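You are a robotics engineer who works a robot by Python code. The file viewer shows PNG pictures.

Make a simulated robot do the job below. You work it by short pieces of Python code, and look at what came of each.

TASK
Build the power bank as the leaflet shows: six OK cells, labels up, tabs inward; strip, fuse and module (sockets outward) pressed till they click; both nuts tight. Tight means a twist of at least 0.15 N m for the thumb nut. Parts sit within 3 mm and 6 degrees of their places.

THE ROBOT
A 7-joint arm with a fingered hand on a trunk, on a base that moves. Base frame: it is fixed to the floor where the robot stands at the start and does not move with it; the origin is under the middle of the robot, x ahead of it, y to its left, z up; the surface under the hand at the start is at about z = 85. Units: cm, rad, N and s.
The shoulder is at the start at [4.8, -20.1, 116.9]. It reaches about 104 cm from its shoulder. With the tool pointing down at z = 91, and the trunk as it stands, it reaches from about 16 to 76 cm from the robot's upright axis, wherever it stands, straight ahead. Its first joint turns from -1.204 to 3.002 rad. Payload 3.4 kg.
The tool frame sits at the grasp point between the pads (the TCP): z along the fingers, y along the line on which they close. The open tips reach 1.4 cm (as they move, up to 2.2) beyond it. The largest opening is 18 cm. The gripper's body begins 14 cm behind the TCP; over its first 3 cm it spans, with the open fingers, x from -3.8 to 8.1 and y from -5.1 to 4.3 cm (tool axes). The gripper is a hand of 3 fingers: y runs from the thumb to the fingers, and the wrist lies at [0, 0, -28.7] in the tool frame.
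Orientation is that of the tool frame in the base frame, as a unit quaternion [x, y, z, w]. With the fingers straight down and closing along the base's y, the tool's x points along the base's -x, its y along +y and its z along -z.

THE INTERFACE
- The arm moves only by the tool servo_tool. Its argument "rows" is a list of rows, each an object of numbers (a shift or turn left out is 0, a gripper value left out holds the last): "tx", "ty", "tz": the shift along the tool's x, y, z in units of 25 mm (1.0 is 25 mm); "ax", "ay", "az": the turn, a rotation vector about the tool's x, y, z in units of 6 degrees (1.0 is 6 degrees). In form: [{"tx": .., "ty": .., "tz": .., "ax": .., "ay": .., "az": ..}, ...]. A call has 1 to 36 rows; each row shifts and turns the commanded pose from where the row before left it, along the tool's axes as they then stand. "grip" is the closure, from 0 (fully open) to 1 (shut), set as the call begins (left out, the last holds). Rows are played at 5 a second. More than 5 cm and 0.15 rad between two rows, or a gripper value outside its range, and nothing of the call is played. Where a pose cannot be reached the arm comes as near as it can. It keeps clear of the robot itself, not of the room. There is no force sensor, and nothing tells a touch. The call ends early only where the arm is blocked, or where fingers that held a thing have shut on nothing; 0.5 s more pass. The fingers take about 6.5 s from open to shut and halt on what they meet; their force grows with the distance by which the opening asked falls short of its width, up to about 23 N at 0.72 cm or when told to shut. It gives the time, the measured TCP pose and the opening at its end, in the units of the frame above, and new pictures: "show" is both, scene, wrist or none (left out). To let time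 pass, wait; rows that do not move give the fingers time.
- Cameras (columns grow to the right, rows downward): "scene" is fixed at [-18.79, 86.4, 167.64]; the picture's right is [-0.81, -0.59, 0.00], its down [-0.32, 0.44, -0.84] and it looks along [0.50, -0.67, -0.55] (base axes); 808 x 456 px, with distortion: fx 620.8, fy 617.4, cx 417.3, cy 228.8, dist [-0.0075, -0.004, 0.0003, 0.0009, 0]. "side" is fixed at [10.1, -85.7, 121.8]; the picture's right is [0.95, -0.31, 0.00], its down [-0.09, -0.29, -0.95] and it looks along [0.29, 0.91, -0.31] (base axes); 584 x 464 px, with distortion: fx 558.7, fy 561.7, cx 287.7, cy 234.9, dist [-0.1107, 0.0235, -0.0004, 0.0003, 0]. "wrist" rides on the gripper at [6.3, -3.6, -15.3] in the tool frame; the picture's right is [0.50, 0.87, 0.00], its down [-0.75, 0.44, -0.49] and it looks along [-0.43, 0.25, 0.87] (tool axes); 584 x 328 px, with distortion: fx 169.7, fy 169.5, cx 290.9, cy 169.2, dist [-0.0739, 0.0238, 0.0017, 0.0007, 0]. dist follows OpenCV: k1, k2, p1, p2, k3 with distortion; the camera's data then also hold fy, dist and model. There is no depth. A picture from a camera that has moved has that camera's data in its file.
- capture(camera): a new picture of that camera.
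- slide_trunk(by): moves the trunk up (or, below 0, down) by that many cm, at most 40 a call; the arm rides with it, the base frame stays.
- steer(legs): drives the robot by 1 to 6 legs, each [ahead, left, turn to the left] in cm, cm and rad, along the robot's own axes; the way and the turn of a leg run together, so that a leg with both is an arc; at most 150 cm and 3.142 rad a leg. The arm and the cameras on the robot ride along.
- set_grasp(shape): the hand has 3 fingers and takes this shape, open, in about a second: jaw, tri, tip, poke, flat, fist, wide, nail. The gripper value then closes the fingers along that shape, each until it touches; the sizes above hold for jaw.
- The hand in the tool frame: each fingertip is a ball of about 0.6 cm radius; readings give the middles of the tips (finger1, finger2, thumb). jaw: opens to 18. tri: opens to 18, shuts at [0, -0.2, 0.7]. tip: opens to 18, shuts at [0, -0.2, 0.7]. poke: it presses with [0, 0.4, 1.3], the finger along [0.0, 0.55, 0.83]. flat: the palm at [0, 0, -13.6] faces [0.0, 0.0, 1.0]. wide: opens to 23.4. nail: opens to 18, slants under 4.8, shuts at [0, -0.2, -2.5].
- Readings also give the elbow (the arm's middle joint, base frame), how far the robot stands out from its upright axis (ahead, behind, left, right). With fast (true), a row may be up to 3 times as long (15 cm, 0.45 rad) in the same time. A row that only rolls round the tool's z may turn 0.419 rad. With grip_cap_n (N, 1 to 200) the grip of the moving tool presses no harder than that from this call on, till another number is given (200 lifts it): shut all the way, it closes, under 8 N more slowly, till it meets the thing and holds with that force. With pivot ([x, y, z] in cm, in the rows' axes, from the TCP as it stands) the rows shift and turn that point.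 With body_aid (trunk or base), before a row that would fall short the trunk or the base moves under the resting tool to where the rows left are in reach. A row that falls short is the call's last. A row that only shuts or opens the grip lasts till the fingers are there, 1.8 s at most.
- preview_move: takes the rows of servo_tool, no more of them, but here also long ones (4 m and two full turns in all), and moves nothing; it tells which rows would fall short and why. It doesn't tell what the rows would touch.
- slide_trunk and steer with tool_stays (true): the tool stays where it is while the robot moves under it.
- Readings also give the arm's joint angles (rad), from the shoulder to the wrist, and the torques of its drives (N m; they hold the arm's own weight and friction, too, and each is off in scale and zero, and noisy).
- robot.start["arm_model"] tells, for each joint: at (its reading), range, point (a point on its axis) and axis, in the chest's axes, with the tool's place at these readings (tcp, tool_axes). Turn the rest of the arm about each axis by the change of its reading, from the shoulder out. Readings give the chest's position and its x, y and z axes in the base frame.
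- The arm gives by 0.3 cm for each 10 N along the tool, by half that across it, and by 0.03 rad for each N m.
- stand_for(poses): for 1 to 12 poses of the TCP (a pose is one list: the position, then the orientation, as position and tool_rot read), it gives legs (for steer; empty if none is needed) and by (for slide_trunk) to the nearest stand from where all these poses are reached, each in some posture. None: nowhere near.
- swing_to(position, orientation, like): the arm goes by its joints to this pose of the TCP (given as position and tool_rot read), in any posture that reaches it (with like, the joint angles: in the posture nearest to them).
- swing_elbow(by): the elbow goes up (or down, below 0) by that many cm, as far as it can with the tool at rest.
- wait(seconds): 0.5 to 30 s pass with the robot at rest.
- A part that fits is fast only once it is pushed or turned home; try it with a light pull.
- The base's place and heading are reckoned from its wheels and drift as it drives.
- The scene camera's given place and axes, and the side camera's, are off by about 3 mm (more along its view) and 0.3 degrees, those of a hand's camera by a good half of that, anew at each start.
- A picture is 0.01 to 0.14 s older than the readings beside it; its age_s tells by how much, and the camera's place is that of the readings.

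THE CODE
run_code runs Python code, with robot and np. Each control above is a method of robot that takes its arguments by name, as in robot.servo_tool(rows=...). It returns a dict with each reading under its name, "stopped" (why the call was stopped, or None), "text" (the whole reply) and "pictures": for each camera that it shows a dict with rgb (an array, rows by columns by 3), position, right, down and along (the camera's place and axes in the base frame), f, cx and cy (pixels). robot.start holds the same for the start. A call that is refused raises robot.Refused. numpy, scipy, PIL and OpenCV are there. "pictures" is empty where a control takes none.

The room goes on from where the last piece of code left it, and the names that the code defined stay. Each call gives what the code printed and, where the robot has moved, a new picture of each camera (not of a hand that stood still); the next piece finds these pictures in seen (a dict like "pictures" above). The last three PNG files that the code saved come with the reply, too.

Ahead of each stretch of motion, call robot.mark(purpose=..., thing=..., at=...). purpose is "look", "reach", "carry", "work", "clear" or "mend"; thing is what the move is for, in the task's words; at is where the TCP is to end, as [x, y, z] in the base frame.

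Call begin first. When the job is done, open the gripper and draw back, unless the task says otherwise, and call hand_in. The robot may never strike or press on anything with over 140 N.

Request:
begin()

```text
The code runs in /workdir/runs/start0.
time_s: 0.0
position: [43.41, -9.16, 112.27]
tool_rot: [0.0, 1.0, 0.001, -0.001]
grip_width: 17.98
shape: jaw
fingertips: [[8.21, 4.79, 0.74], [-8.36, 4.75, 0.77], [-0.01, -9.59, 0.72]]
joint angles: [1.89, 0.621, -1.203, 1.78, -1.265, 2.011, 2.833]
joint torques: [20.05, -0.17, 8.57, -2.54, 0.84, -0.03, -0.08]
elbow: [36.9, -40.18, 125.62]
trunk travel left (down, up): [-27.6, 26.6]
robot x, y, heading: [0.1, -0.16, 0.003]
stands out: [54.7, 25.5, 23.7, 48.5]
chest position: [3.21, -0.39, 117.12]
chest axes: [[0.9952, 0.0004, -0.0977], [0.0, 1.0, 0.0036], [0.0977, -0.0036, 0.9952]]
at 0 s; pictures: scene, wrist, side
```

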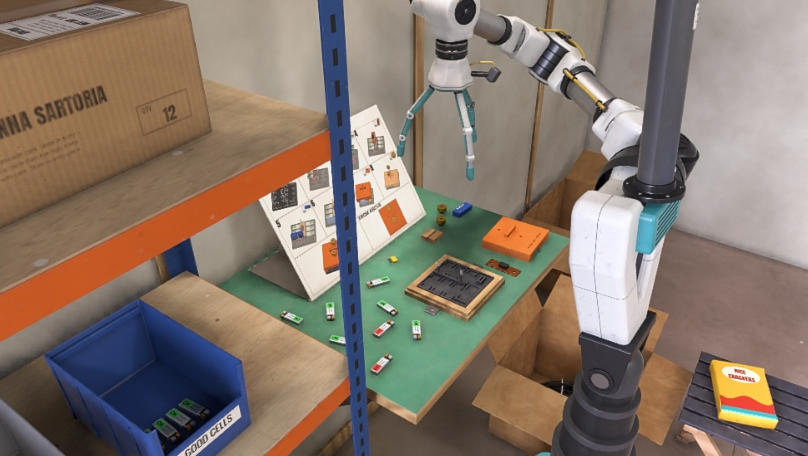

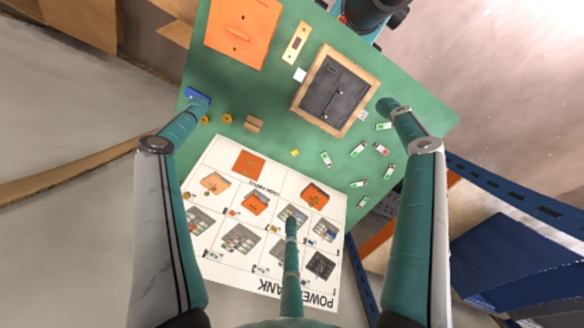

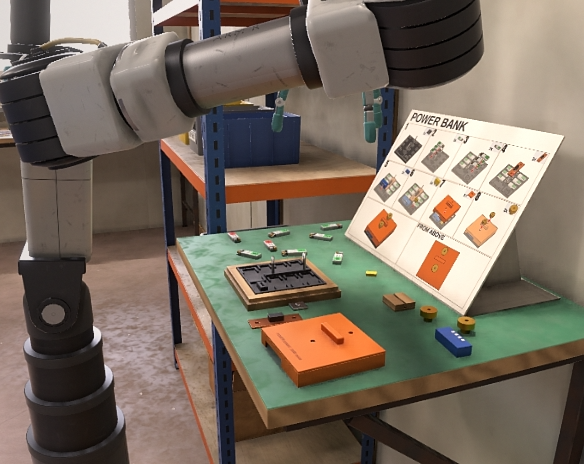

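```python
import cv2
from PIL import Image
print(robot.start.keys())
print(robot.start['arm_model'])
P=robot.start['pictures']
for k,v in P.items():
    print(k,{a:b for a,b in v.items() if a!='rgb'}, v['rgb'].shape)
def crop(pic,box,s,name):
    rgb=pic['rgb'] if isinstance(pic,dict) else pic
    x0,y0,x1,y1=box
    im=cv2.resize(np.ascontiguousarray(rgb[y0:y1,x0:x1]),None,fx=s,fy=s,interpolation=cv2.INTER_CUBIC)
    Image.fromarray(im).save(name)
crop(P['side'],(340,100,570,320),5,'a.png')
crop(P['scene'],(250,90,570,390),4,'b.png')
crop(P['wrist'],(160,0,440,320),4,'c.png')
```

```text
dict_keys(['stopped', 'text', 'time_s', 'position', 'tool_rot', 'grip_width', 'shape', 'fingertips', 'joint angles', 'joint torques', 'elbow', 'trunk travel left (down, up)', 'robot x, y, heading', 'stands out', 'chest position', 'chest axes', 'pictures', 'arm_model'])
{'at': [1.89106, 0.62064, -1.20323, 1.77954, -1.26484, 2.01027, 2.83215], 'range': [[-1.15192, 2.96706], [-0.40143, 2.56563], [-2.56563, 2.56563], [0.03491, 2.51327], [-2.86234, 2.86234], [-2.00713, 2.00713], [-3.00197, 3.00197]], 'point': [[1.58, -12.18, 0.08], [1.58, -19.67, 0.1], [10.48, -26.38, 3.11], [32.54, -39.58, 11.78], [37.86, -31.07, 18.0], [37.18, -8.17, 28.12], [37.73, -8.2, 22.64]], 'axis': [[-0.0004, -1.0, 0.0036], [0.3181, -0.0035, -0.9481], [0.771, -0.5809, 0.2608], [-0.4951, -0.2893, 0.8193], [0.232, 0.8647, 0.4455], [-0.9475, 0.3045, -0.0974], [0.1002, -0.0063, -0.9949]], 'slides': [False, False, False, False, False, False, False], 'tcp': [40.06, -8.35, -0.46], 'tool_axes': [[-0.995, 0.0, -0.1003], [0.0006, 1.0, -0.0063], [0.1002, -0.0063, -0.9949]]}
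scene {'position': array([-18.79,  86.4 , 167.64]), 'right': array([-0.8059, -0.5921,  0.    ]), 'down': array([-0.3242,  0.4413, -0.8367]), 'along': array([ 0.4954, -0.6743, -0.5476]), 'f': 620.8, 'cx': 417.3, 'cy': 228.8, 'fy': 617.4, 'dist': array([-0.0075, -0.004 ,  0.0003,  0.0009,  0.    ]), 'model': 'radial', 'age_s': 0.074} (456, 808, 3)
wrist {'position': array([ 37.25, -12.78, 127.72]), 'right': array([-0.4986,  0.8668,  0.0013]), 'down': array([0.7553, 0.4337, 0.4915]), 'along': array([ 0.4254,  0.2461, -0.8709]), 'f': 169.7, 'cx': 290.9, 'cy': 169.2, 'fy': 169.5, 'dist': array([-0.0739,  0.0238,  0.0017,  0.0007,  0.    ]), 'model': 'radial', 'age_s': 0.026} (328, 584, 3)
side {'position': array([ 10.1, -85.7, 121.8]), 'right': array([ 0.951 , -0.3092,  0.    ]), 'down': array([-0.0943, -0.2901, -0.9523]), 'along': array([ 0.2944,  0.9057, -0.3051]), 'f': 558.7, 'cx': 287.7, 'cy': 234.9, 'fy': 561.7, 'dist': array([-0.1107,  0.0235, -0.0004,  0.0003,  0.    ]), 'model': 'radial', 'age_s': 0.071} (464, 584, 3)
at 0 s; pictures: a.png, b.png, c.png
```

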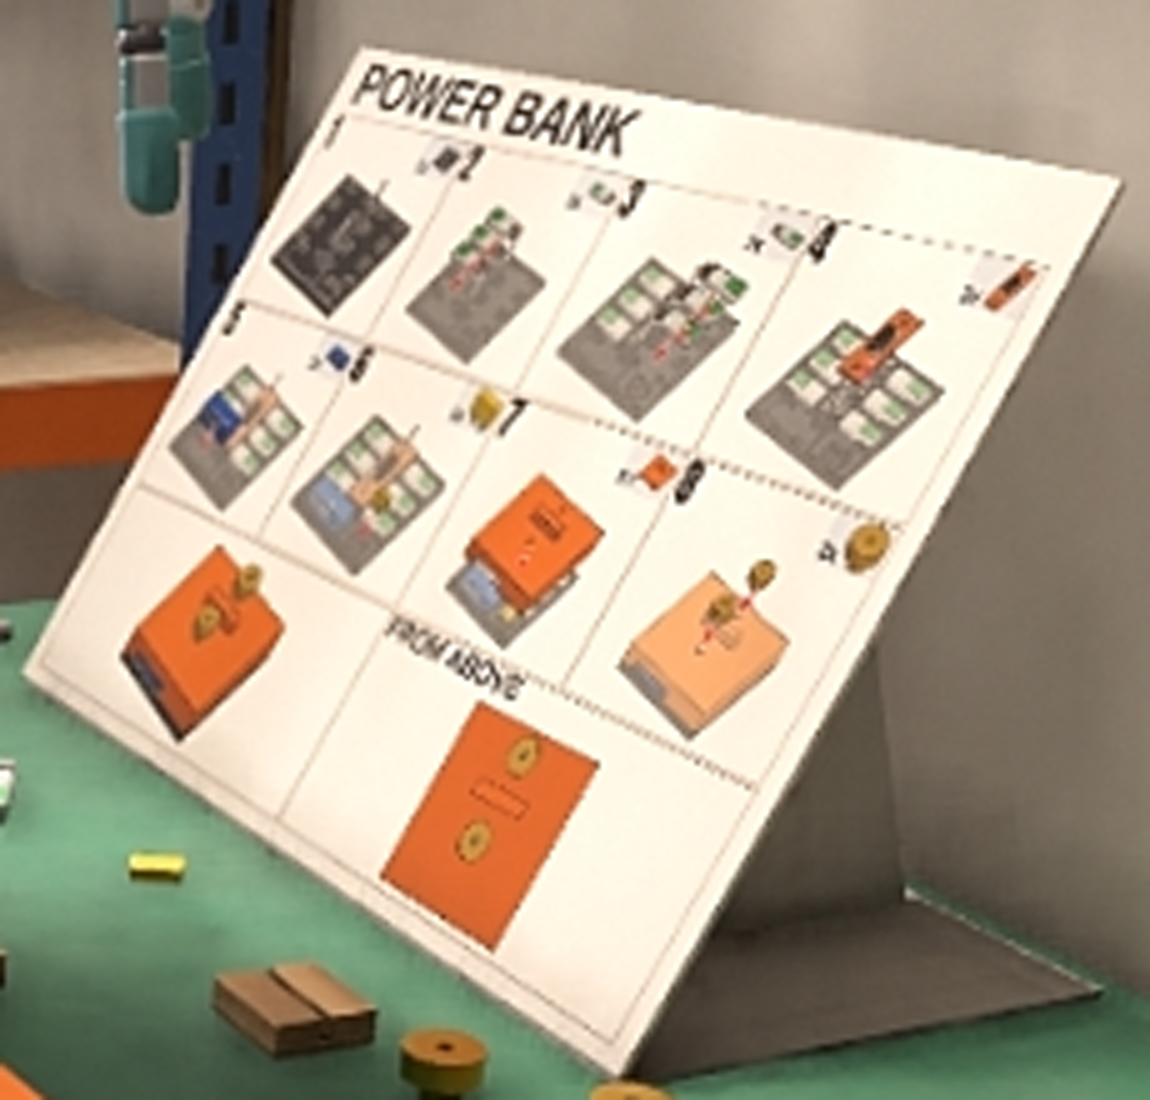

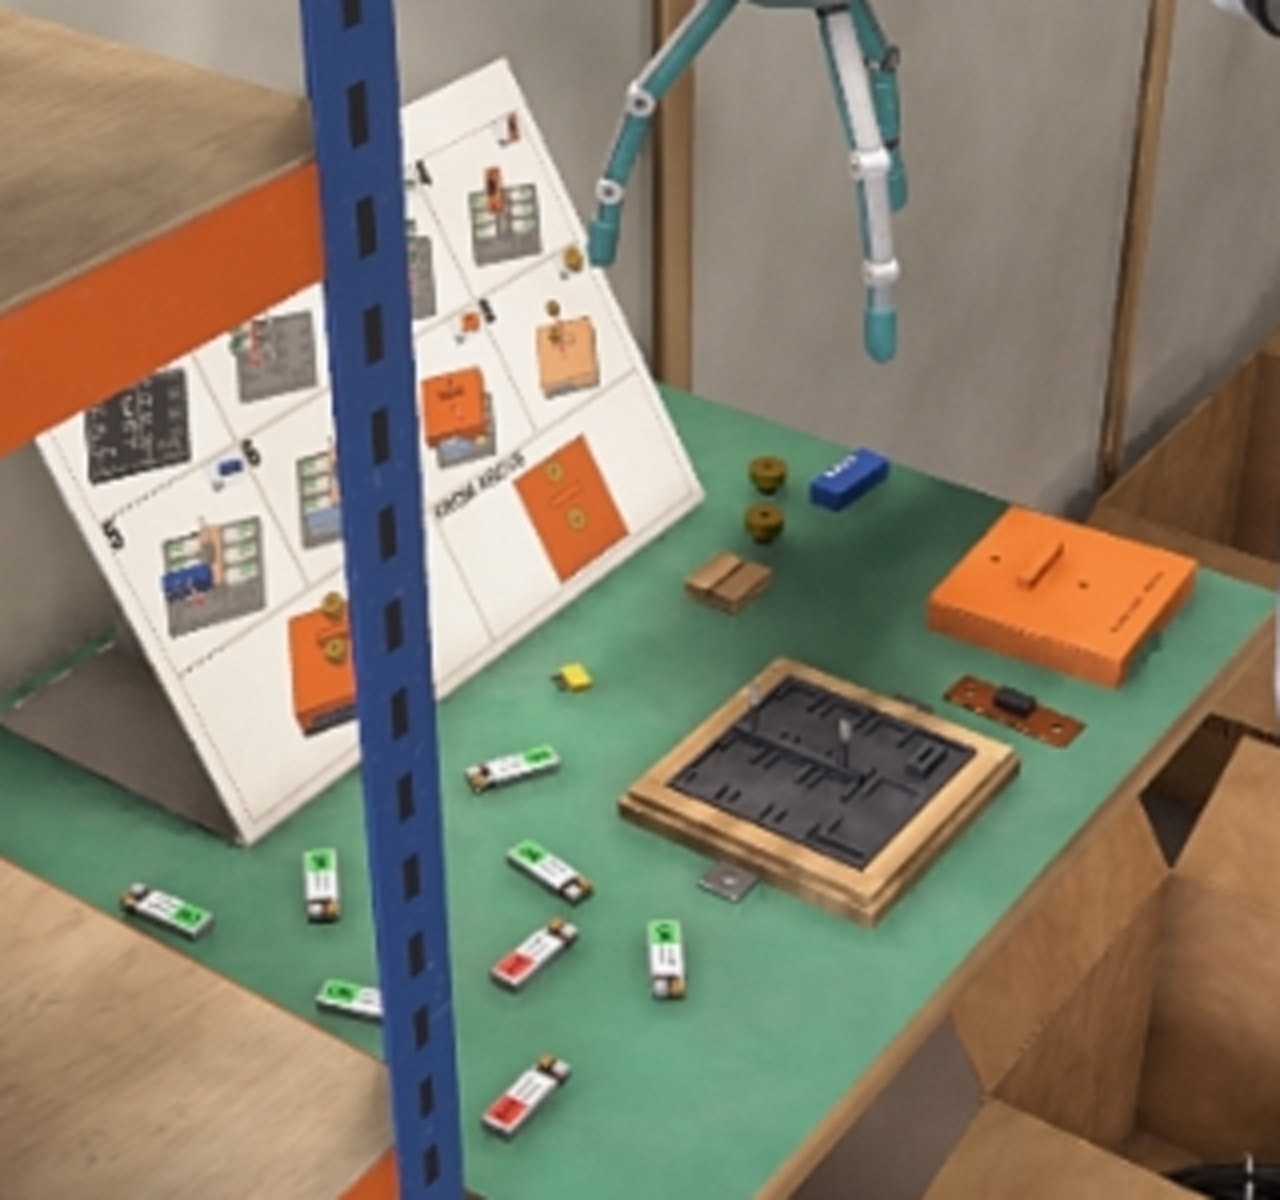

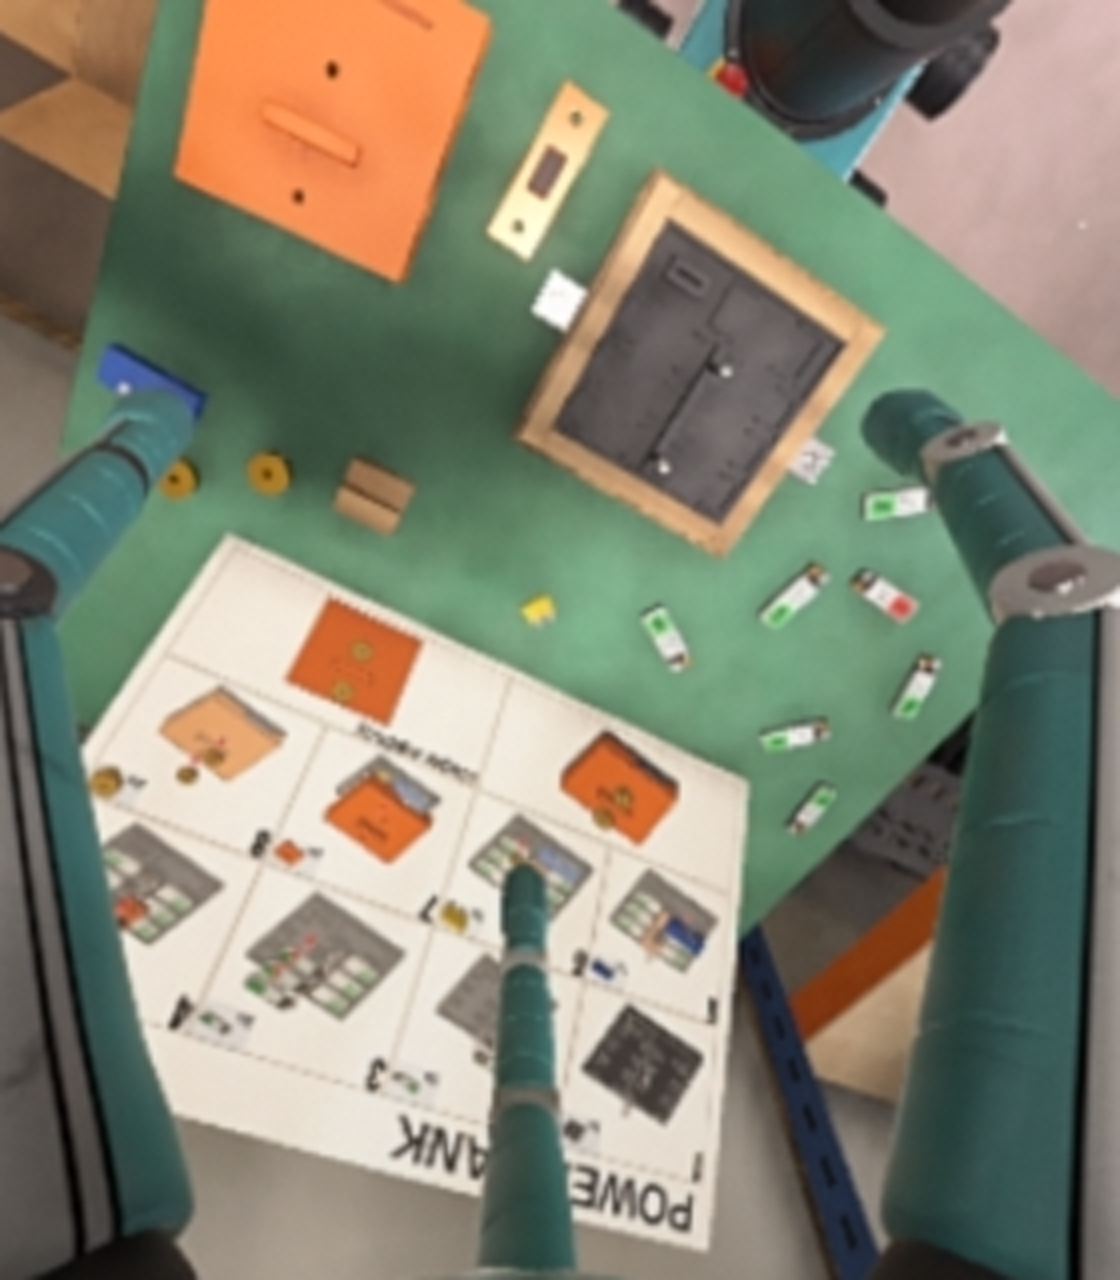

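```python
from scipy.spatial.transform import Rotation as Rot
from scipy.optimize import least_squares
np.set_printoptions(precision=3,suppress=True,linewidth=150)
def KD(p):
    K=np.array([[p['f'],0,p['cx']],[0,p['fy'],p['cy']],[0,0,1.]]);return K,np.array(p['dist'],float)
def RM(p): return np.array([p['right'],p['down'],p['along']],float)
def proj(p,X):
    X=np.asarray(X,float);sh=X.shape
    c=(X.reshape(-1,3)-p['position'])@RM(p).T
    x=c[:,0]/c[:,2];y=c[:,1]/c[:,2];r2=x*x+y*y
    k1,k2,p1,p2,k3=p['dist'];g=1+k1*r2+k2*r2**2+k3*r2**3
    u=x*g+2*p1*x*y+p2*(r2+2*x*x);v=y*g+p1*(r2+2*y*y)+2*p2*x*y
    o=np.stack([u*p['f']+p['cx'],v*p['fy']+p['cy']],-1)
    o[c[:,2]<=0]=-1e4
    return o.reshape(sh[:-1]+(2,))
def ray(p,uv):
    K,D=KD(p)
    n=cv2.undistortPointsIter(np.array(uv,float).reshape(-1,1,2),K,D,None,None,(3,100,1e-10)).reshape(-1,2)
    d=np.c_[n,np.ones(len(n))]@RM(p);d/=np.linalg.norm(d,axis=1)[:,None]
    return d if np.ndim(uv)>1 else d[0]
def onz(p,uv,z):
    d=ray(p,uv);t=(z-p['position'][2])/d[...,2]
    return p['position']+d*np.asarray(t)[...,None]
def tri(obs):
    A=np.zeros((3,3));b=np.zeros(3)
    for p,uv in obs:
        d=ray(p,uv);M=np.eye(3)-np.outer(d,d);A+=M;b+=M@p['position']
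    X=np.linalg.solve(A,b)
    return X,[np.round(proj(p,X)-uv,1) for p,uv in obs]
def crop(pic,box,s,name,grid=10,pts=None):
    rgb=pic['rgb'] if isinstance(pic,dict) else pic
    x0,y0,x1,y1=box
    im=cv2.resize(np.ascontiguousarray(rgb[y0:y1,x0:x1]),None,fx=s,fy=s,interpolation=cv2.INTER_CUBIC)
    if grid:
        for x in range((x0//grid+1)*grid,x1,grid):
            X=int((x-x0+.5)*s);cv2.line(im,(X,0),(X,8),(255,255,0),1);cv2.putText(im,str(x),(X-12,20),0,.4,(255,255,0),1)
        for y in range((y0//grid+1)*grid,y1,grid):
            Y=int((y-y0+.5)*s);cv2.line(im,(0,Y),(8,Y),(255,255,0),1);cv2.putText(im,str(y),(10,Y+4),0,.4,(255,255,0),1)
    if pts is not None:
        for u,v in np.reshape(pts,(-1,2)): cv2.drawMarker(im,(int((u-x0+.5)*s),int((v-y0+.5)*s)),(255,0,255),cv2.MARKER_CROSS,9,1)
    Image.fromarray(im).save(name);return im
def ortho(p,xr,yr,z,s,name=None,gamma=1,grid=1):
    # up = +x, left=+y ; s px per cm
    xs=xr[1]-(np.arange(int((xr[1]-xr[0])*s))+.5)/s; ys=yr[1]-(np.arange(int((yr[1]-yr[0])*s))+.5)/s
    Xg,Yg=np.meshgrid(xs,ys,indexing='ij')
    uv=proj(p,np.stack([Xg,Yg,np.full_like(Xg,z)],-1)).astype(np.float32)
    im=cv2.remap(np.ascontiguousarray(p['rgb']),uv[...,0],uv[...,1],cv2.INTER_CUBIC)
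    if gamma!=1: im=(255*(im/255.)**gamma).astype(np.uint8)
    if grid:
        for x in np.arange(np.ceil(xr[0]/grid)*grid,xr[1],grid):
            Y=int((xr[1]-x)*s);cv2.line(im,(0,Y),(8,Y),(255,255,0),1);cv2.putText(im,'%g'%x,(10,Y+4),0,.4,(255,255,0),1)
            for y in np.arange(np.ceil(yr[0]/grid)*grid,yr[1],grid):
                cv2.circle(im,(int((yr[1]-y)*s),Y),1,(255,255,0),-1)
        for y in np.arange(np.ceil(yr[0]/grid)*grid,yr[1],grid):
            X=int((yr[1]-y)*s);cv2.line(im,(X,0),(X,8),(255,255,0),1);cv2.putText(im,'%g'%y,(X-10,20),0,.4,(255,255,0),1)
    if name: Image.fromarray(im).save(name)
    return im
def avgcap(cam,n=6):
    L=[robot.capture(camera=cam)['pictures'][cam] for i in range(n)]
    p=dict(L[-1]);p['rgb']=np.clip(np.mean([l['rgb'].astype(float) for l in L],0)+.5,0,255).astype(np.uint8)
    p['sd']=np.std([l['rgb'].astype(float) for l in L],0).mean()
    return p
S0={c:avgcap(c,6) for c in ['scene','side','wrist']}
print({c:S0[c]['sd'] for c in S0})
crop(S0['scene'],(395,235,530,325),9,'a.png')
crop(S0['side'],(210,215,360,335),8,'b.png')
crop(S0['side'],(240,255,490,395),5,'c.png')
```

```text
{'scene': np.float64(0.663169656321068), 'side': np.float64(0.6553362875327962), 'wrist': np.float64(4.181923535220214)}
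at 0 s; pictures: a.png, b.png, c.png
```

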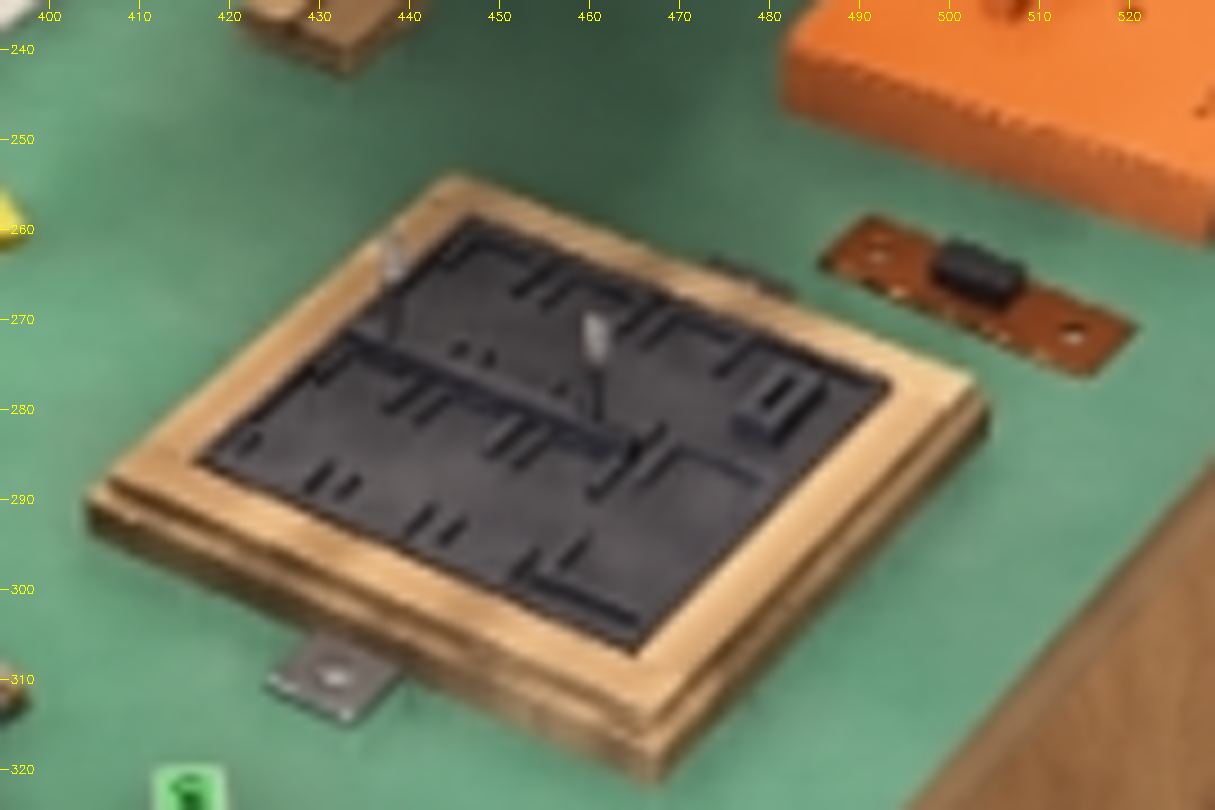

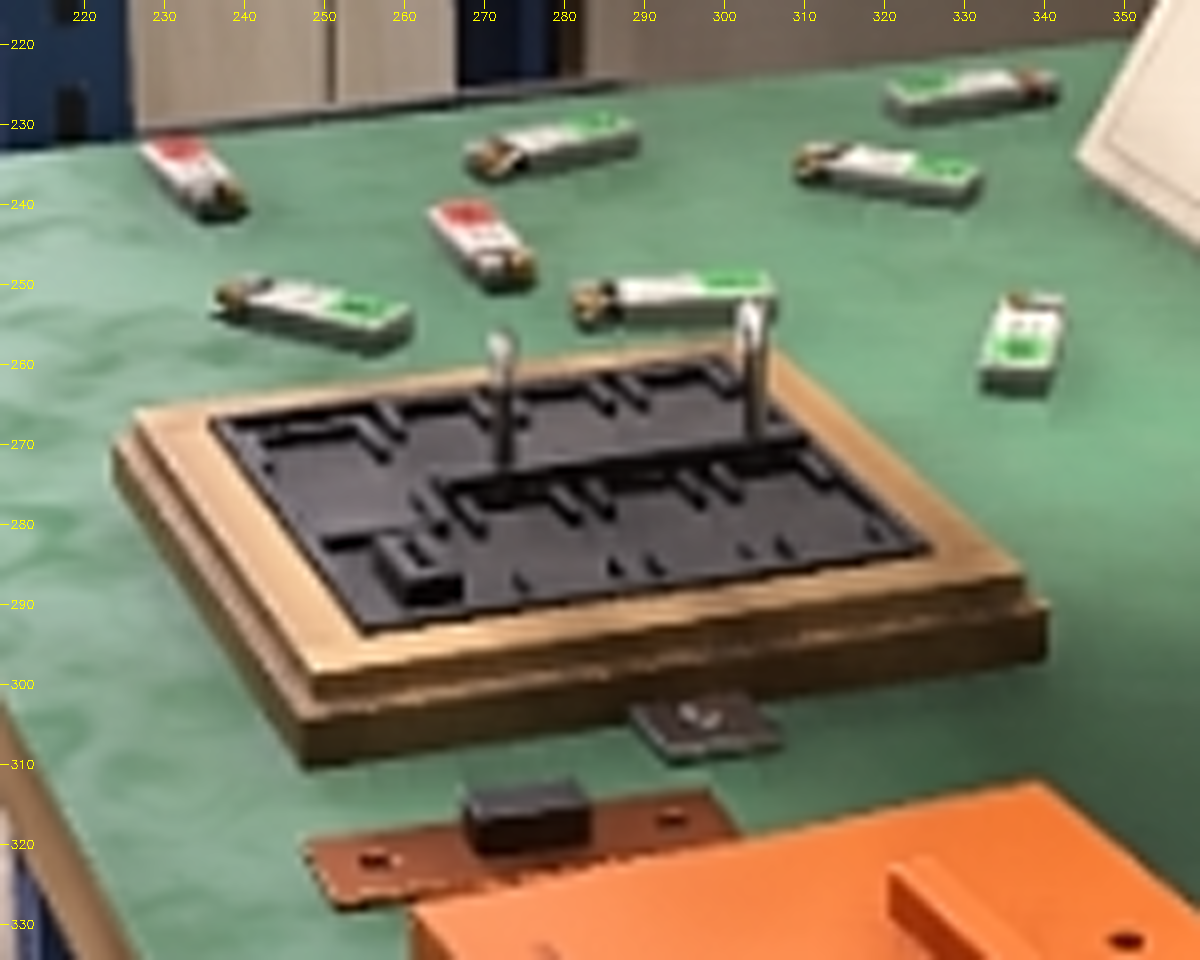

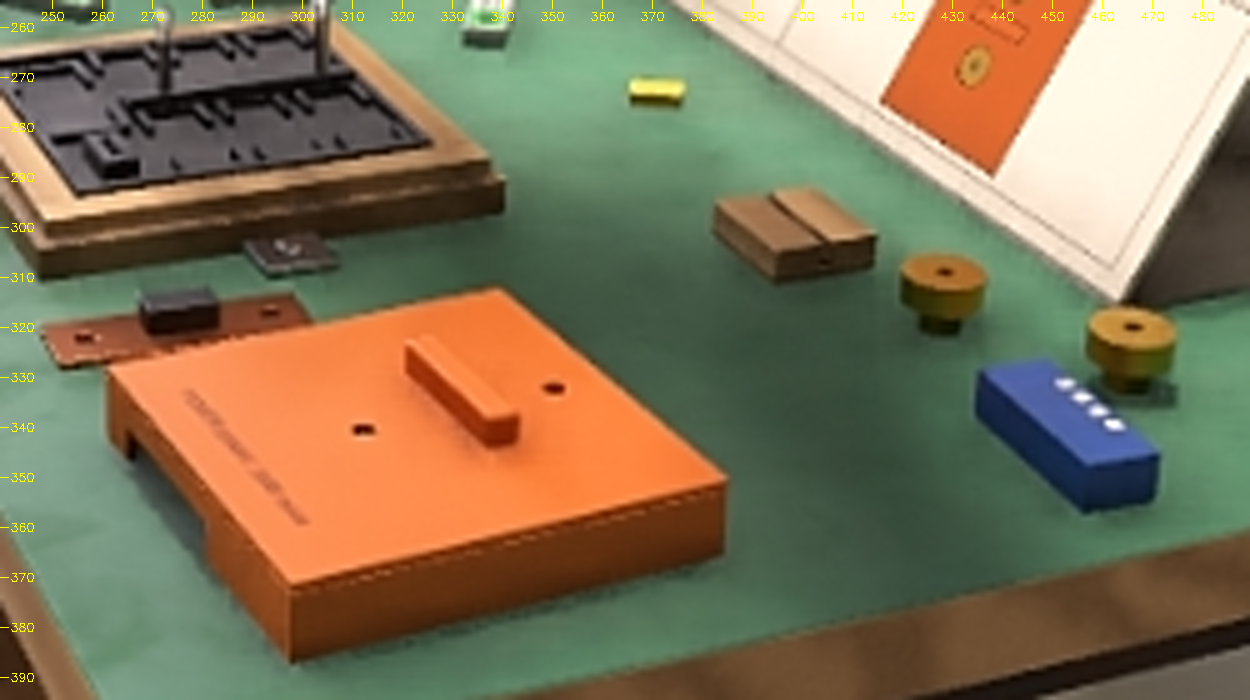

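```python
sc,sd,wr=S0['scene'],S0['side'],S0['wrist']
def A(x,y,box,s): return (box[0]+x/s-.5,box[1]+y/s-.5)
a=lambda x,y:A(x,y,(395,235),9); b=lambda x,y:A(x,y,(210,215),8)
for n,u,v in [('strip hole far',a(878,253),b(672,820)),('strip hole near',a(1073,334),b(376,861)),('stud near top',a(595,316),b(503,335)),('stud far top',a(391,238),b(752,302)),
 ('tray c near right',a(892,382),b(363,634)),('tray far right',a(470,213),b(935,549)),('tray near left',a(638,657),b(208,419)),('tray far left',a(193,460),b(725,352)),('stud near base',a(597,420),b(505,470)),('stud far base',a(393,340),b(752,437))]:
    print(n,tri([(sc,u),(sd,v)]))
ortho(sc,(20,70),(-35,50),85,15,'a.png',grid=5)
ortho(wr,(20,70),(-35,50),85,15,'b.png',grid=5)
ortho(sd,(20,70),(-35,50),85,15,'c.png',grid=5)
```

```text
strip hole far (array([ 34.271, -14.219,  84.858]), [array([0.1, 0.1]), array([ 0.1, -0.1])])
strip hole near (array([ 28.645, -14.105,  84.86 ]), [array([0.3, 0.3]), array([ 0.5, -0.3])])
stud near top (array([34.787, -1.779, 90.127]), [array([0.4, 0.4]), array([ 0.5, -0.4])])
stud far top (array([40.341, -1.519, 90.134]), [array([0.2, 0.3]), array([ 0.3, -0.3])])
tray c near right (array([30.143, -7.807, 86.559]), [array([0.5, 0.5]), array([ 0.7, -0.5])])
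tray far right (array([42.131, -7.571, 86.623]), [array([0., 0.]), array([ 0., -0.])])
tray near left (array([29.698,  4.19 , 86.619]), [array([0.1, 0. ]), array([ 0., -0.])])
tray far left (array([41.776,  4.449, 86.705]), [array([-0., -0.]), array([-0.1,  0. ])])
stud near base (array([34.716, -1.88 , 87.124]), [array([0.1, 0.1]), array([ 0.1, -0.1])])
stud far base (array([40.31 , -1.624, 87.102]), [array([0.1, 0.2]), array([ 0.2, -0.2])])
at 0 s; pictures: a.png, b.png, c.png
```

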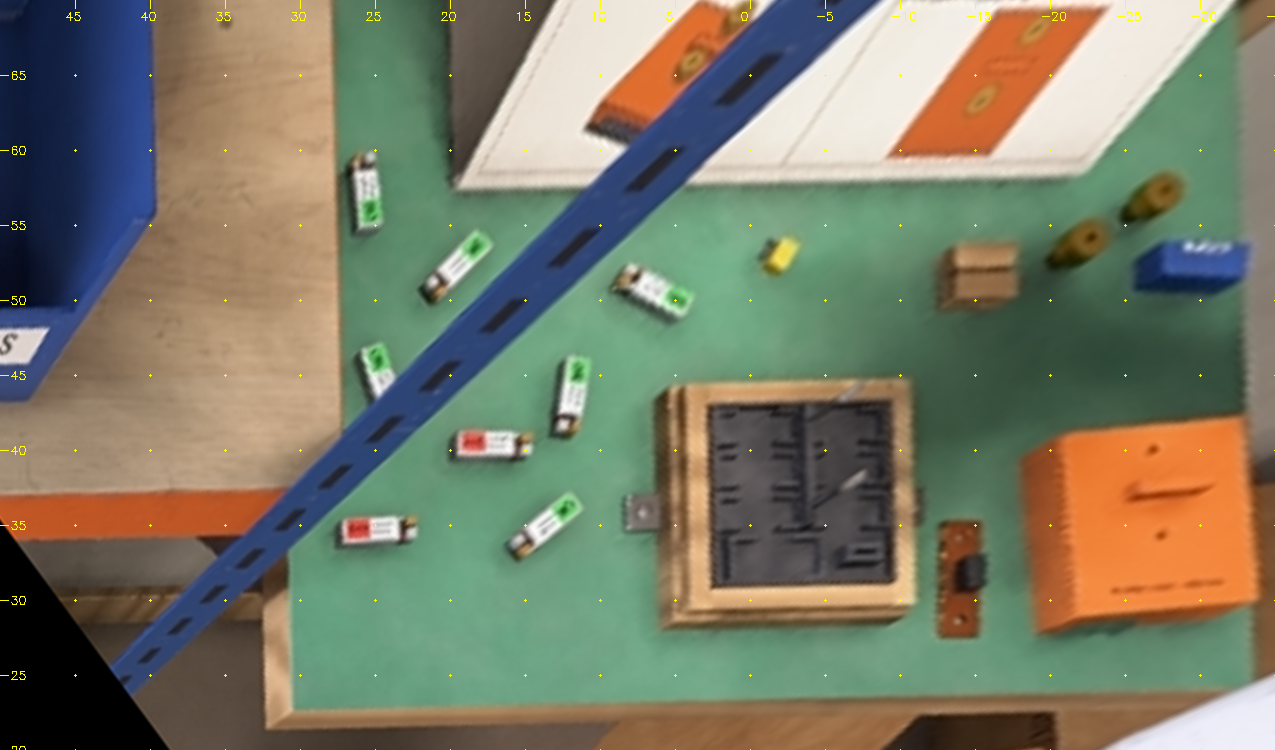

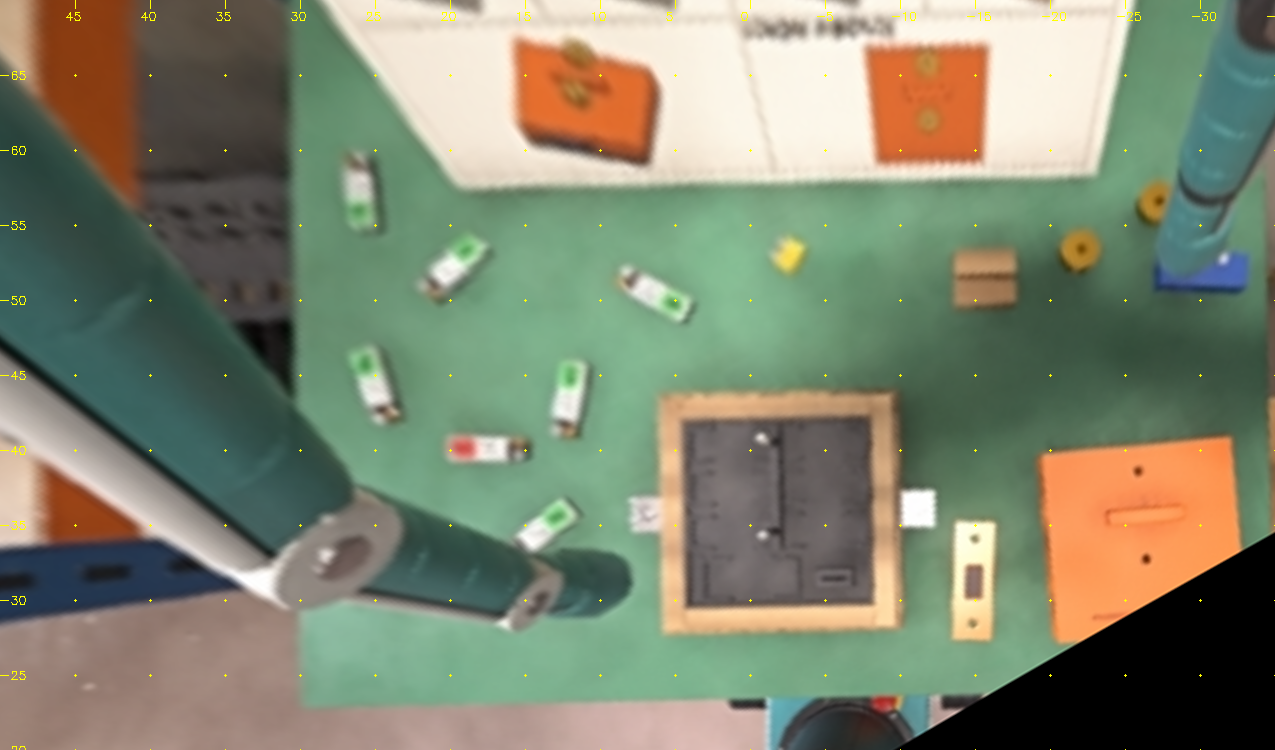

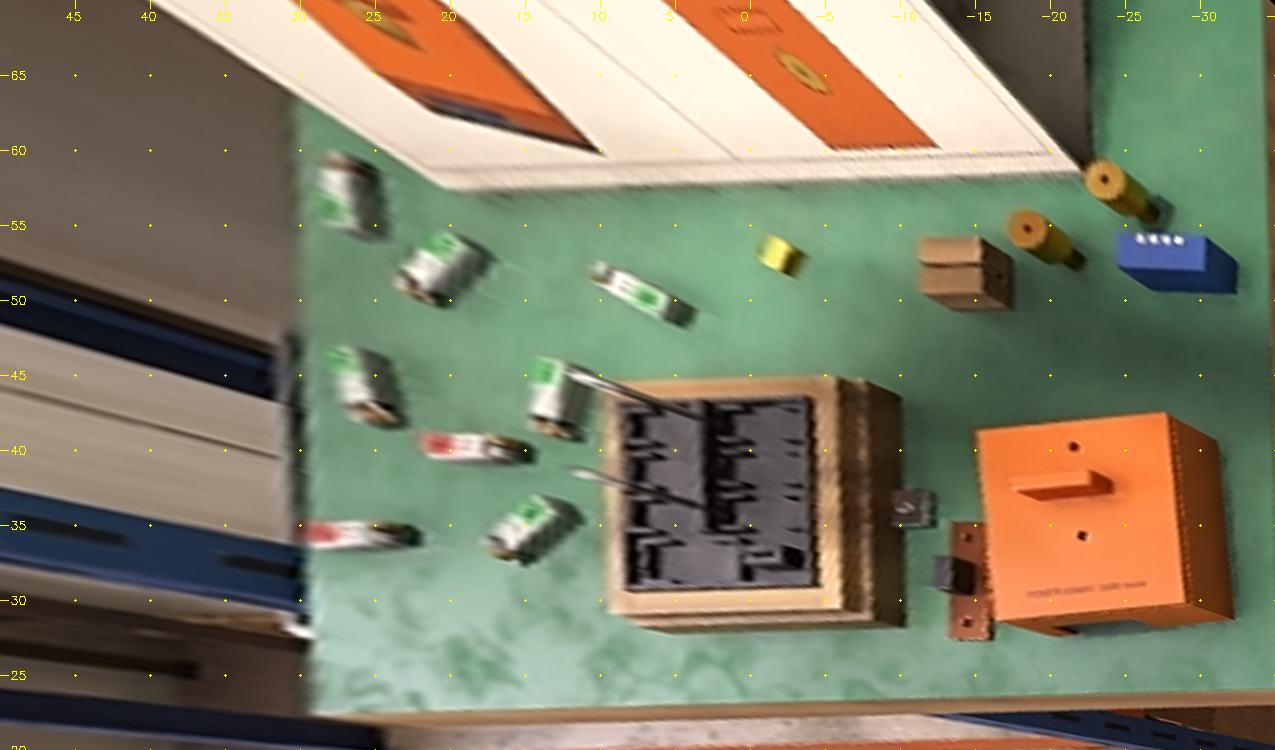

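```python
sa=lambda x,y:A(x,y,(340,100),5); sb=lambda x,y:A(x,y,(250,90),4); sw=lambda x,y:A(x,y,(160,0),4)
TR=tri([(sd,sa(1124,181)),(sc,sb(503,58))]);BR=tri([(sd,sa(620,1078)),(sc,sb(706,495)),(wr,sw(229,533))]);BL=tri([(sd,sa(20,675)),(sc,sb(247,843)),(wr,sw(749,781))]);TL=tri([(sd,sa(358,46)),(wr,sw(708,1252))])
print(TR,BR,BL,TL,sep='\n')
def plane(p,O,U,V,w,h):
    g=np.stack(np.meshgrid((np.arange(w)+.5)/w,(np.arange(h)+.5)/h),-1)
    X=O+g[...,:1]*U+g[...,1:]*V
    uv=proj(p,X).astype(np.float32)
    return cv2.remap(np.ascontiguousarray(p['rgb']),uv[...,0],uv[...,1],cv2.INTER_LANCZOS4)
im=plane(sd,TL[0],TR[0]-TL[0],BL[0]-TL[0],2100,1500)
Image.fromarray(im[:1100,:1100]).save('a.png');Image.fromarray(im[:1100,1000:]).save('b.png')
im=plane(wr,TL[0],TR[0]-TL[0],BL[0]-TL[0],1400,1000);Image.fromarray(im).save('c.png')
```

```text
(array([ 73.45 , -21.951, 111.148]), [array([-0.7,  1.1]), array([-0.1, -0.7])])
(array([ 58.305, -22.681,  85.144]), [array([0.5, 1. ]), array([ 1. , -0.6]), array([1. , 0.9])])
(array([57.252, 19.562, 85.124]), [array([1.2, 0.1]), array([0.8, 0.4]), array([0.7, 0.2])])
(array([ 71.422,  18.736, 111.721]), [array([ 0.9, -1. ]), array([ 0.5, -1.3])])
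at 0 s; pictures: a.png, b.png, c.png
```

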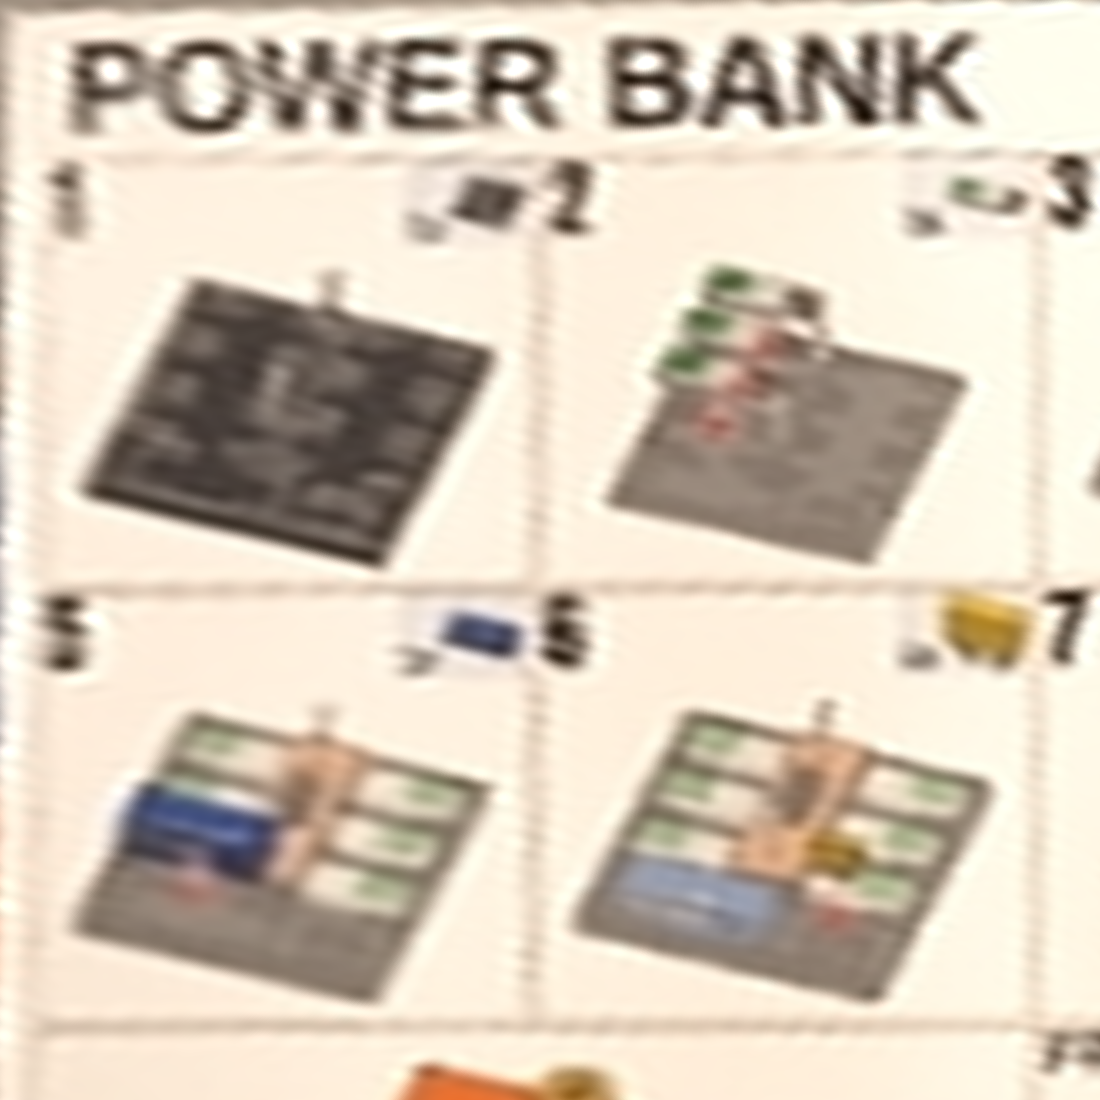

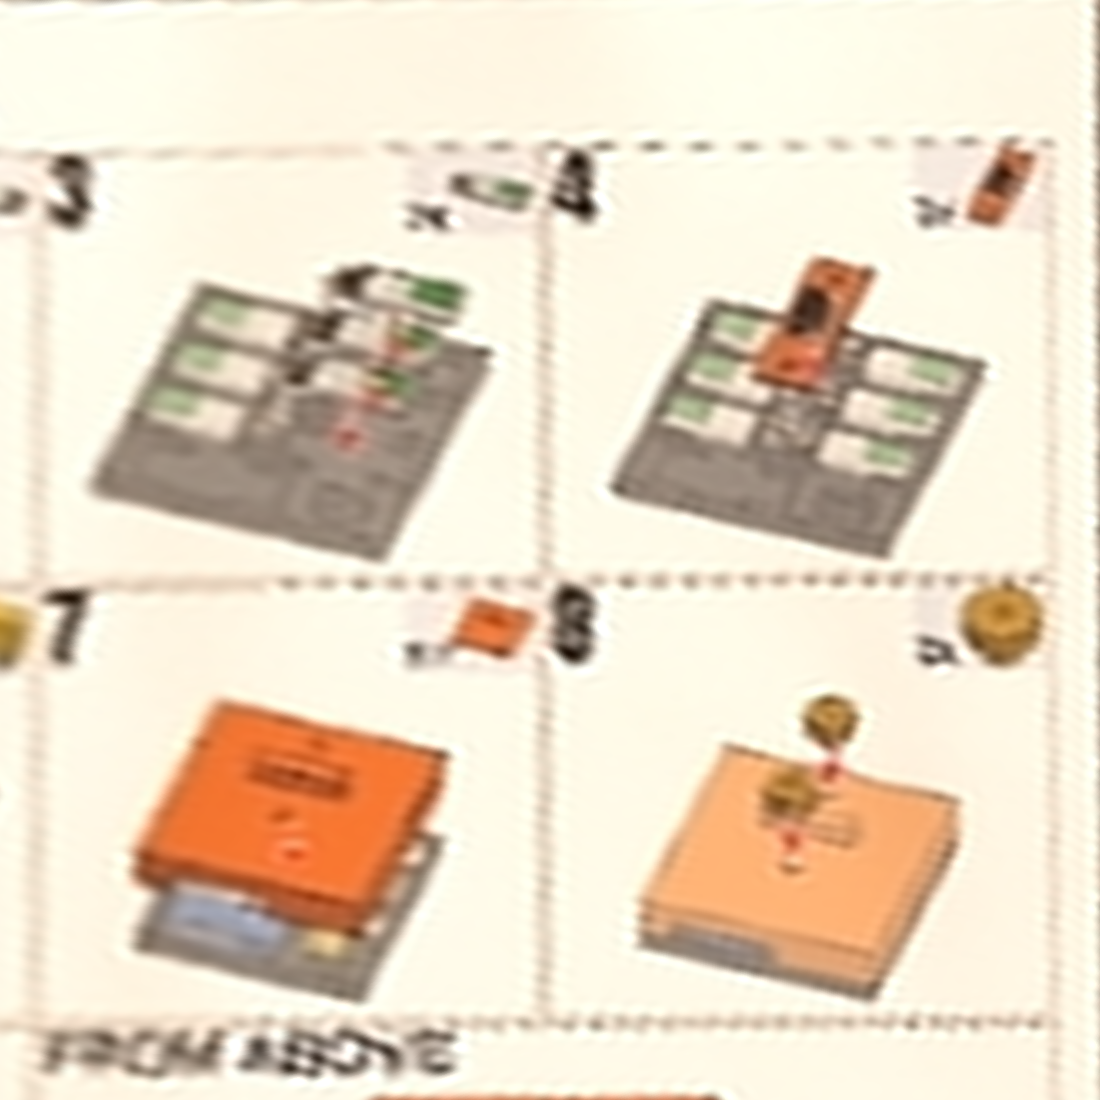

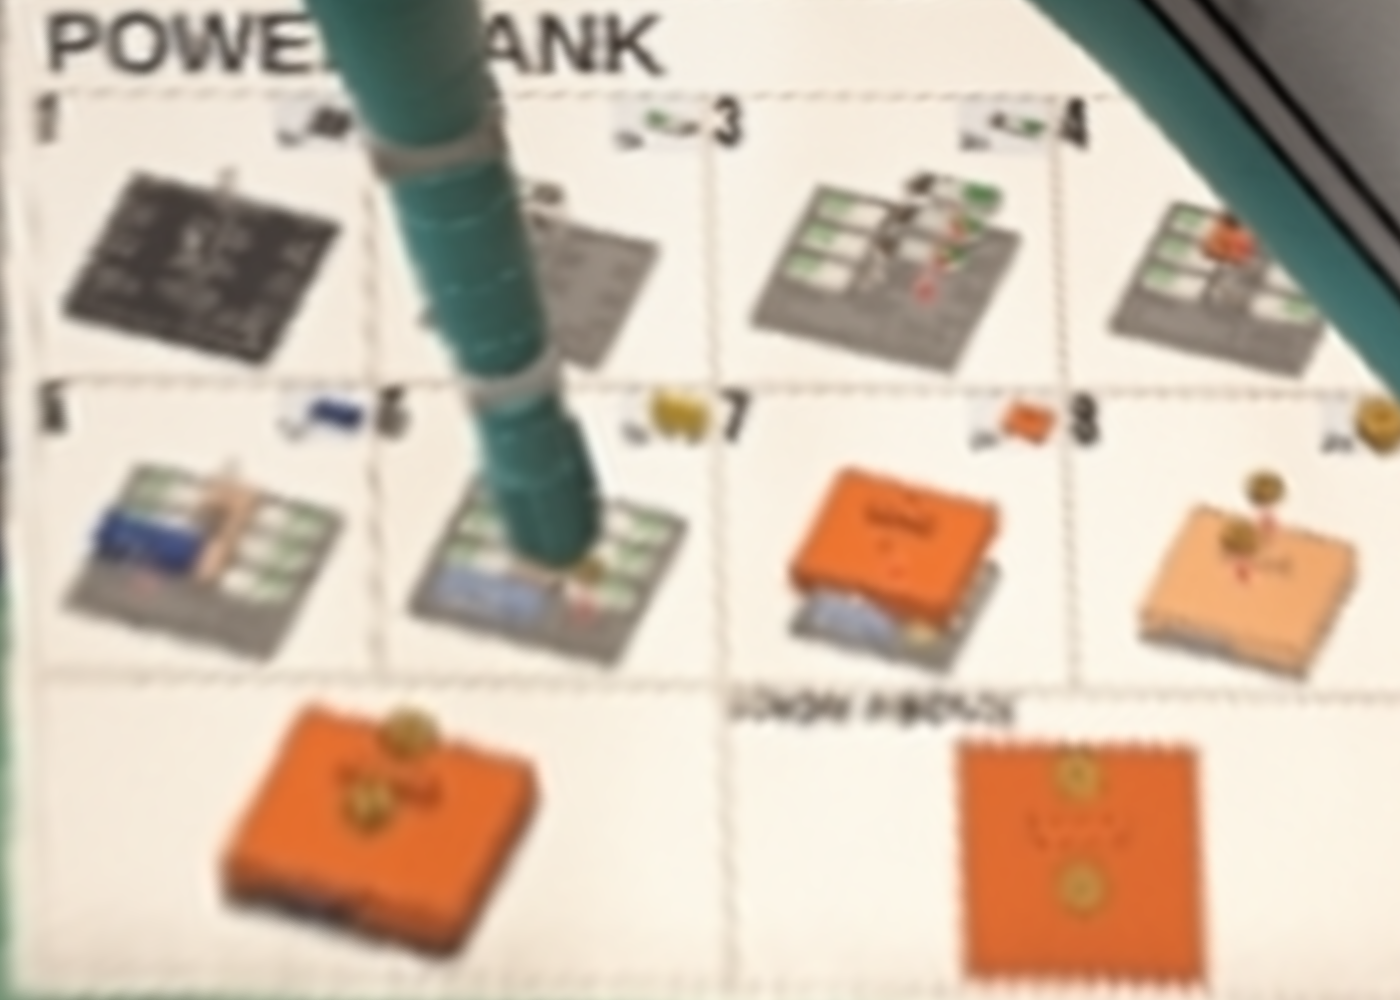

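```python
from scipy.spatial.transform import Slerp
from scipy.interpolate import CubicSpline
R0=Rot.from_quat([0,1,0,0])
def RZ(d): return Rot.from_euler('z',d,degrees=True)
def down(psi): return RZ(psi)*R0
class St: pass
st=St(); st.p=np.array(robot.start['position'],float); st.R=Rot.from_quat(robot.start['tool_rot']); st.last=robot.start; LOG=[]
def mkrows(poses,p=None,R=None):
    p=st.p if p is None else p; R=st.R if R is None else R
    rows=[]
    for q,Q in poses:
        t=R.inv().apply(np.array(q)-p)/2.5; a=np.degrees((R.inv()*Q).as_rotvec())/6
        rows.append(dict(tx=float(t[0]),ty=float(t[1]),tz=float(t[2]),ax=float(a[0]),ay=float(a[1]),az=float(a[2])))
        p=np.array(q,float);R=Q
    return rows
def prev(poses):
    r=robot.preview_move(rows=mkrows(poses)); return r
r=prev([((43.6,12,92),down(-8)),((43.6,12,86.3),down(-8)),((43.6,12,94),down(-8)),((40,1.4,94),down(91.5)),((40,1.4,88),down(91.5))])
print(r['text']);print(r.keys())
r=prev([((43.6,0,100),down(90)),((43.6,12,92),down(172)),((43.6,12,86.3),down(172)),((43.6,12,94),down(172)),((40,1.4,94),down(271.5)),((40,1.4,88),down(271.5)),((57,26,94),down(185)),((57,26,86),down(185))])
print(r['text'])
crop(sc,(270,265,430,380),8,'a.png')
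crop(sc,(380,195,480,270),12,'b.png')
print(tri([(sc,(345,200)),(sd,(214,170))]))
```

```text
every row is in reach
fingertips at the last pose, as now bent (base frame): [[35.4, -7.0, 87.5], [35.0, 9.6, 87.4], [49.6, 1.7, 87.5]]
dict_keys(['stopped', 'text', 'every row is in reach', 'fingertips at the last pose, as now bent (base frame)', 'pictures'])
every row is in reach
fingertips at the last pose, as now bent (base frame): [[65.7, 22.0, 85.5], [49.1, 20.6, 85.4], [56.1, 35.6, 85.4]]
(array([ 36.428,  22.044, 108.018]), [array([33.9, 50.2]), array([ 31.7, -40.4])])
at 0 s; pictures: scene, wrist, side, a.png, b.png
```

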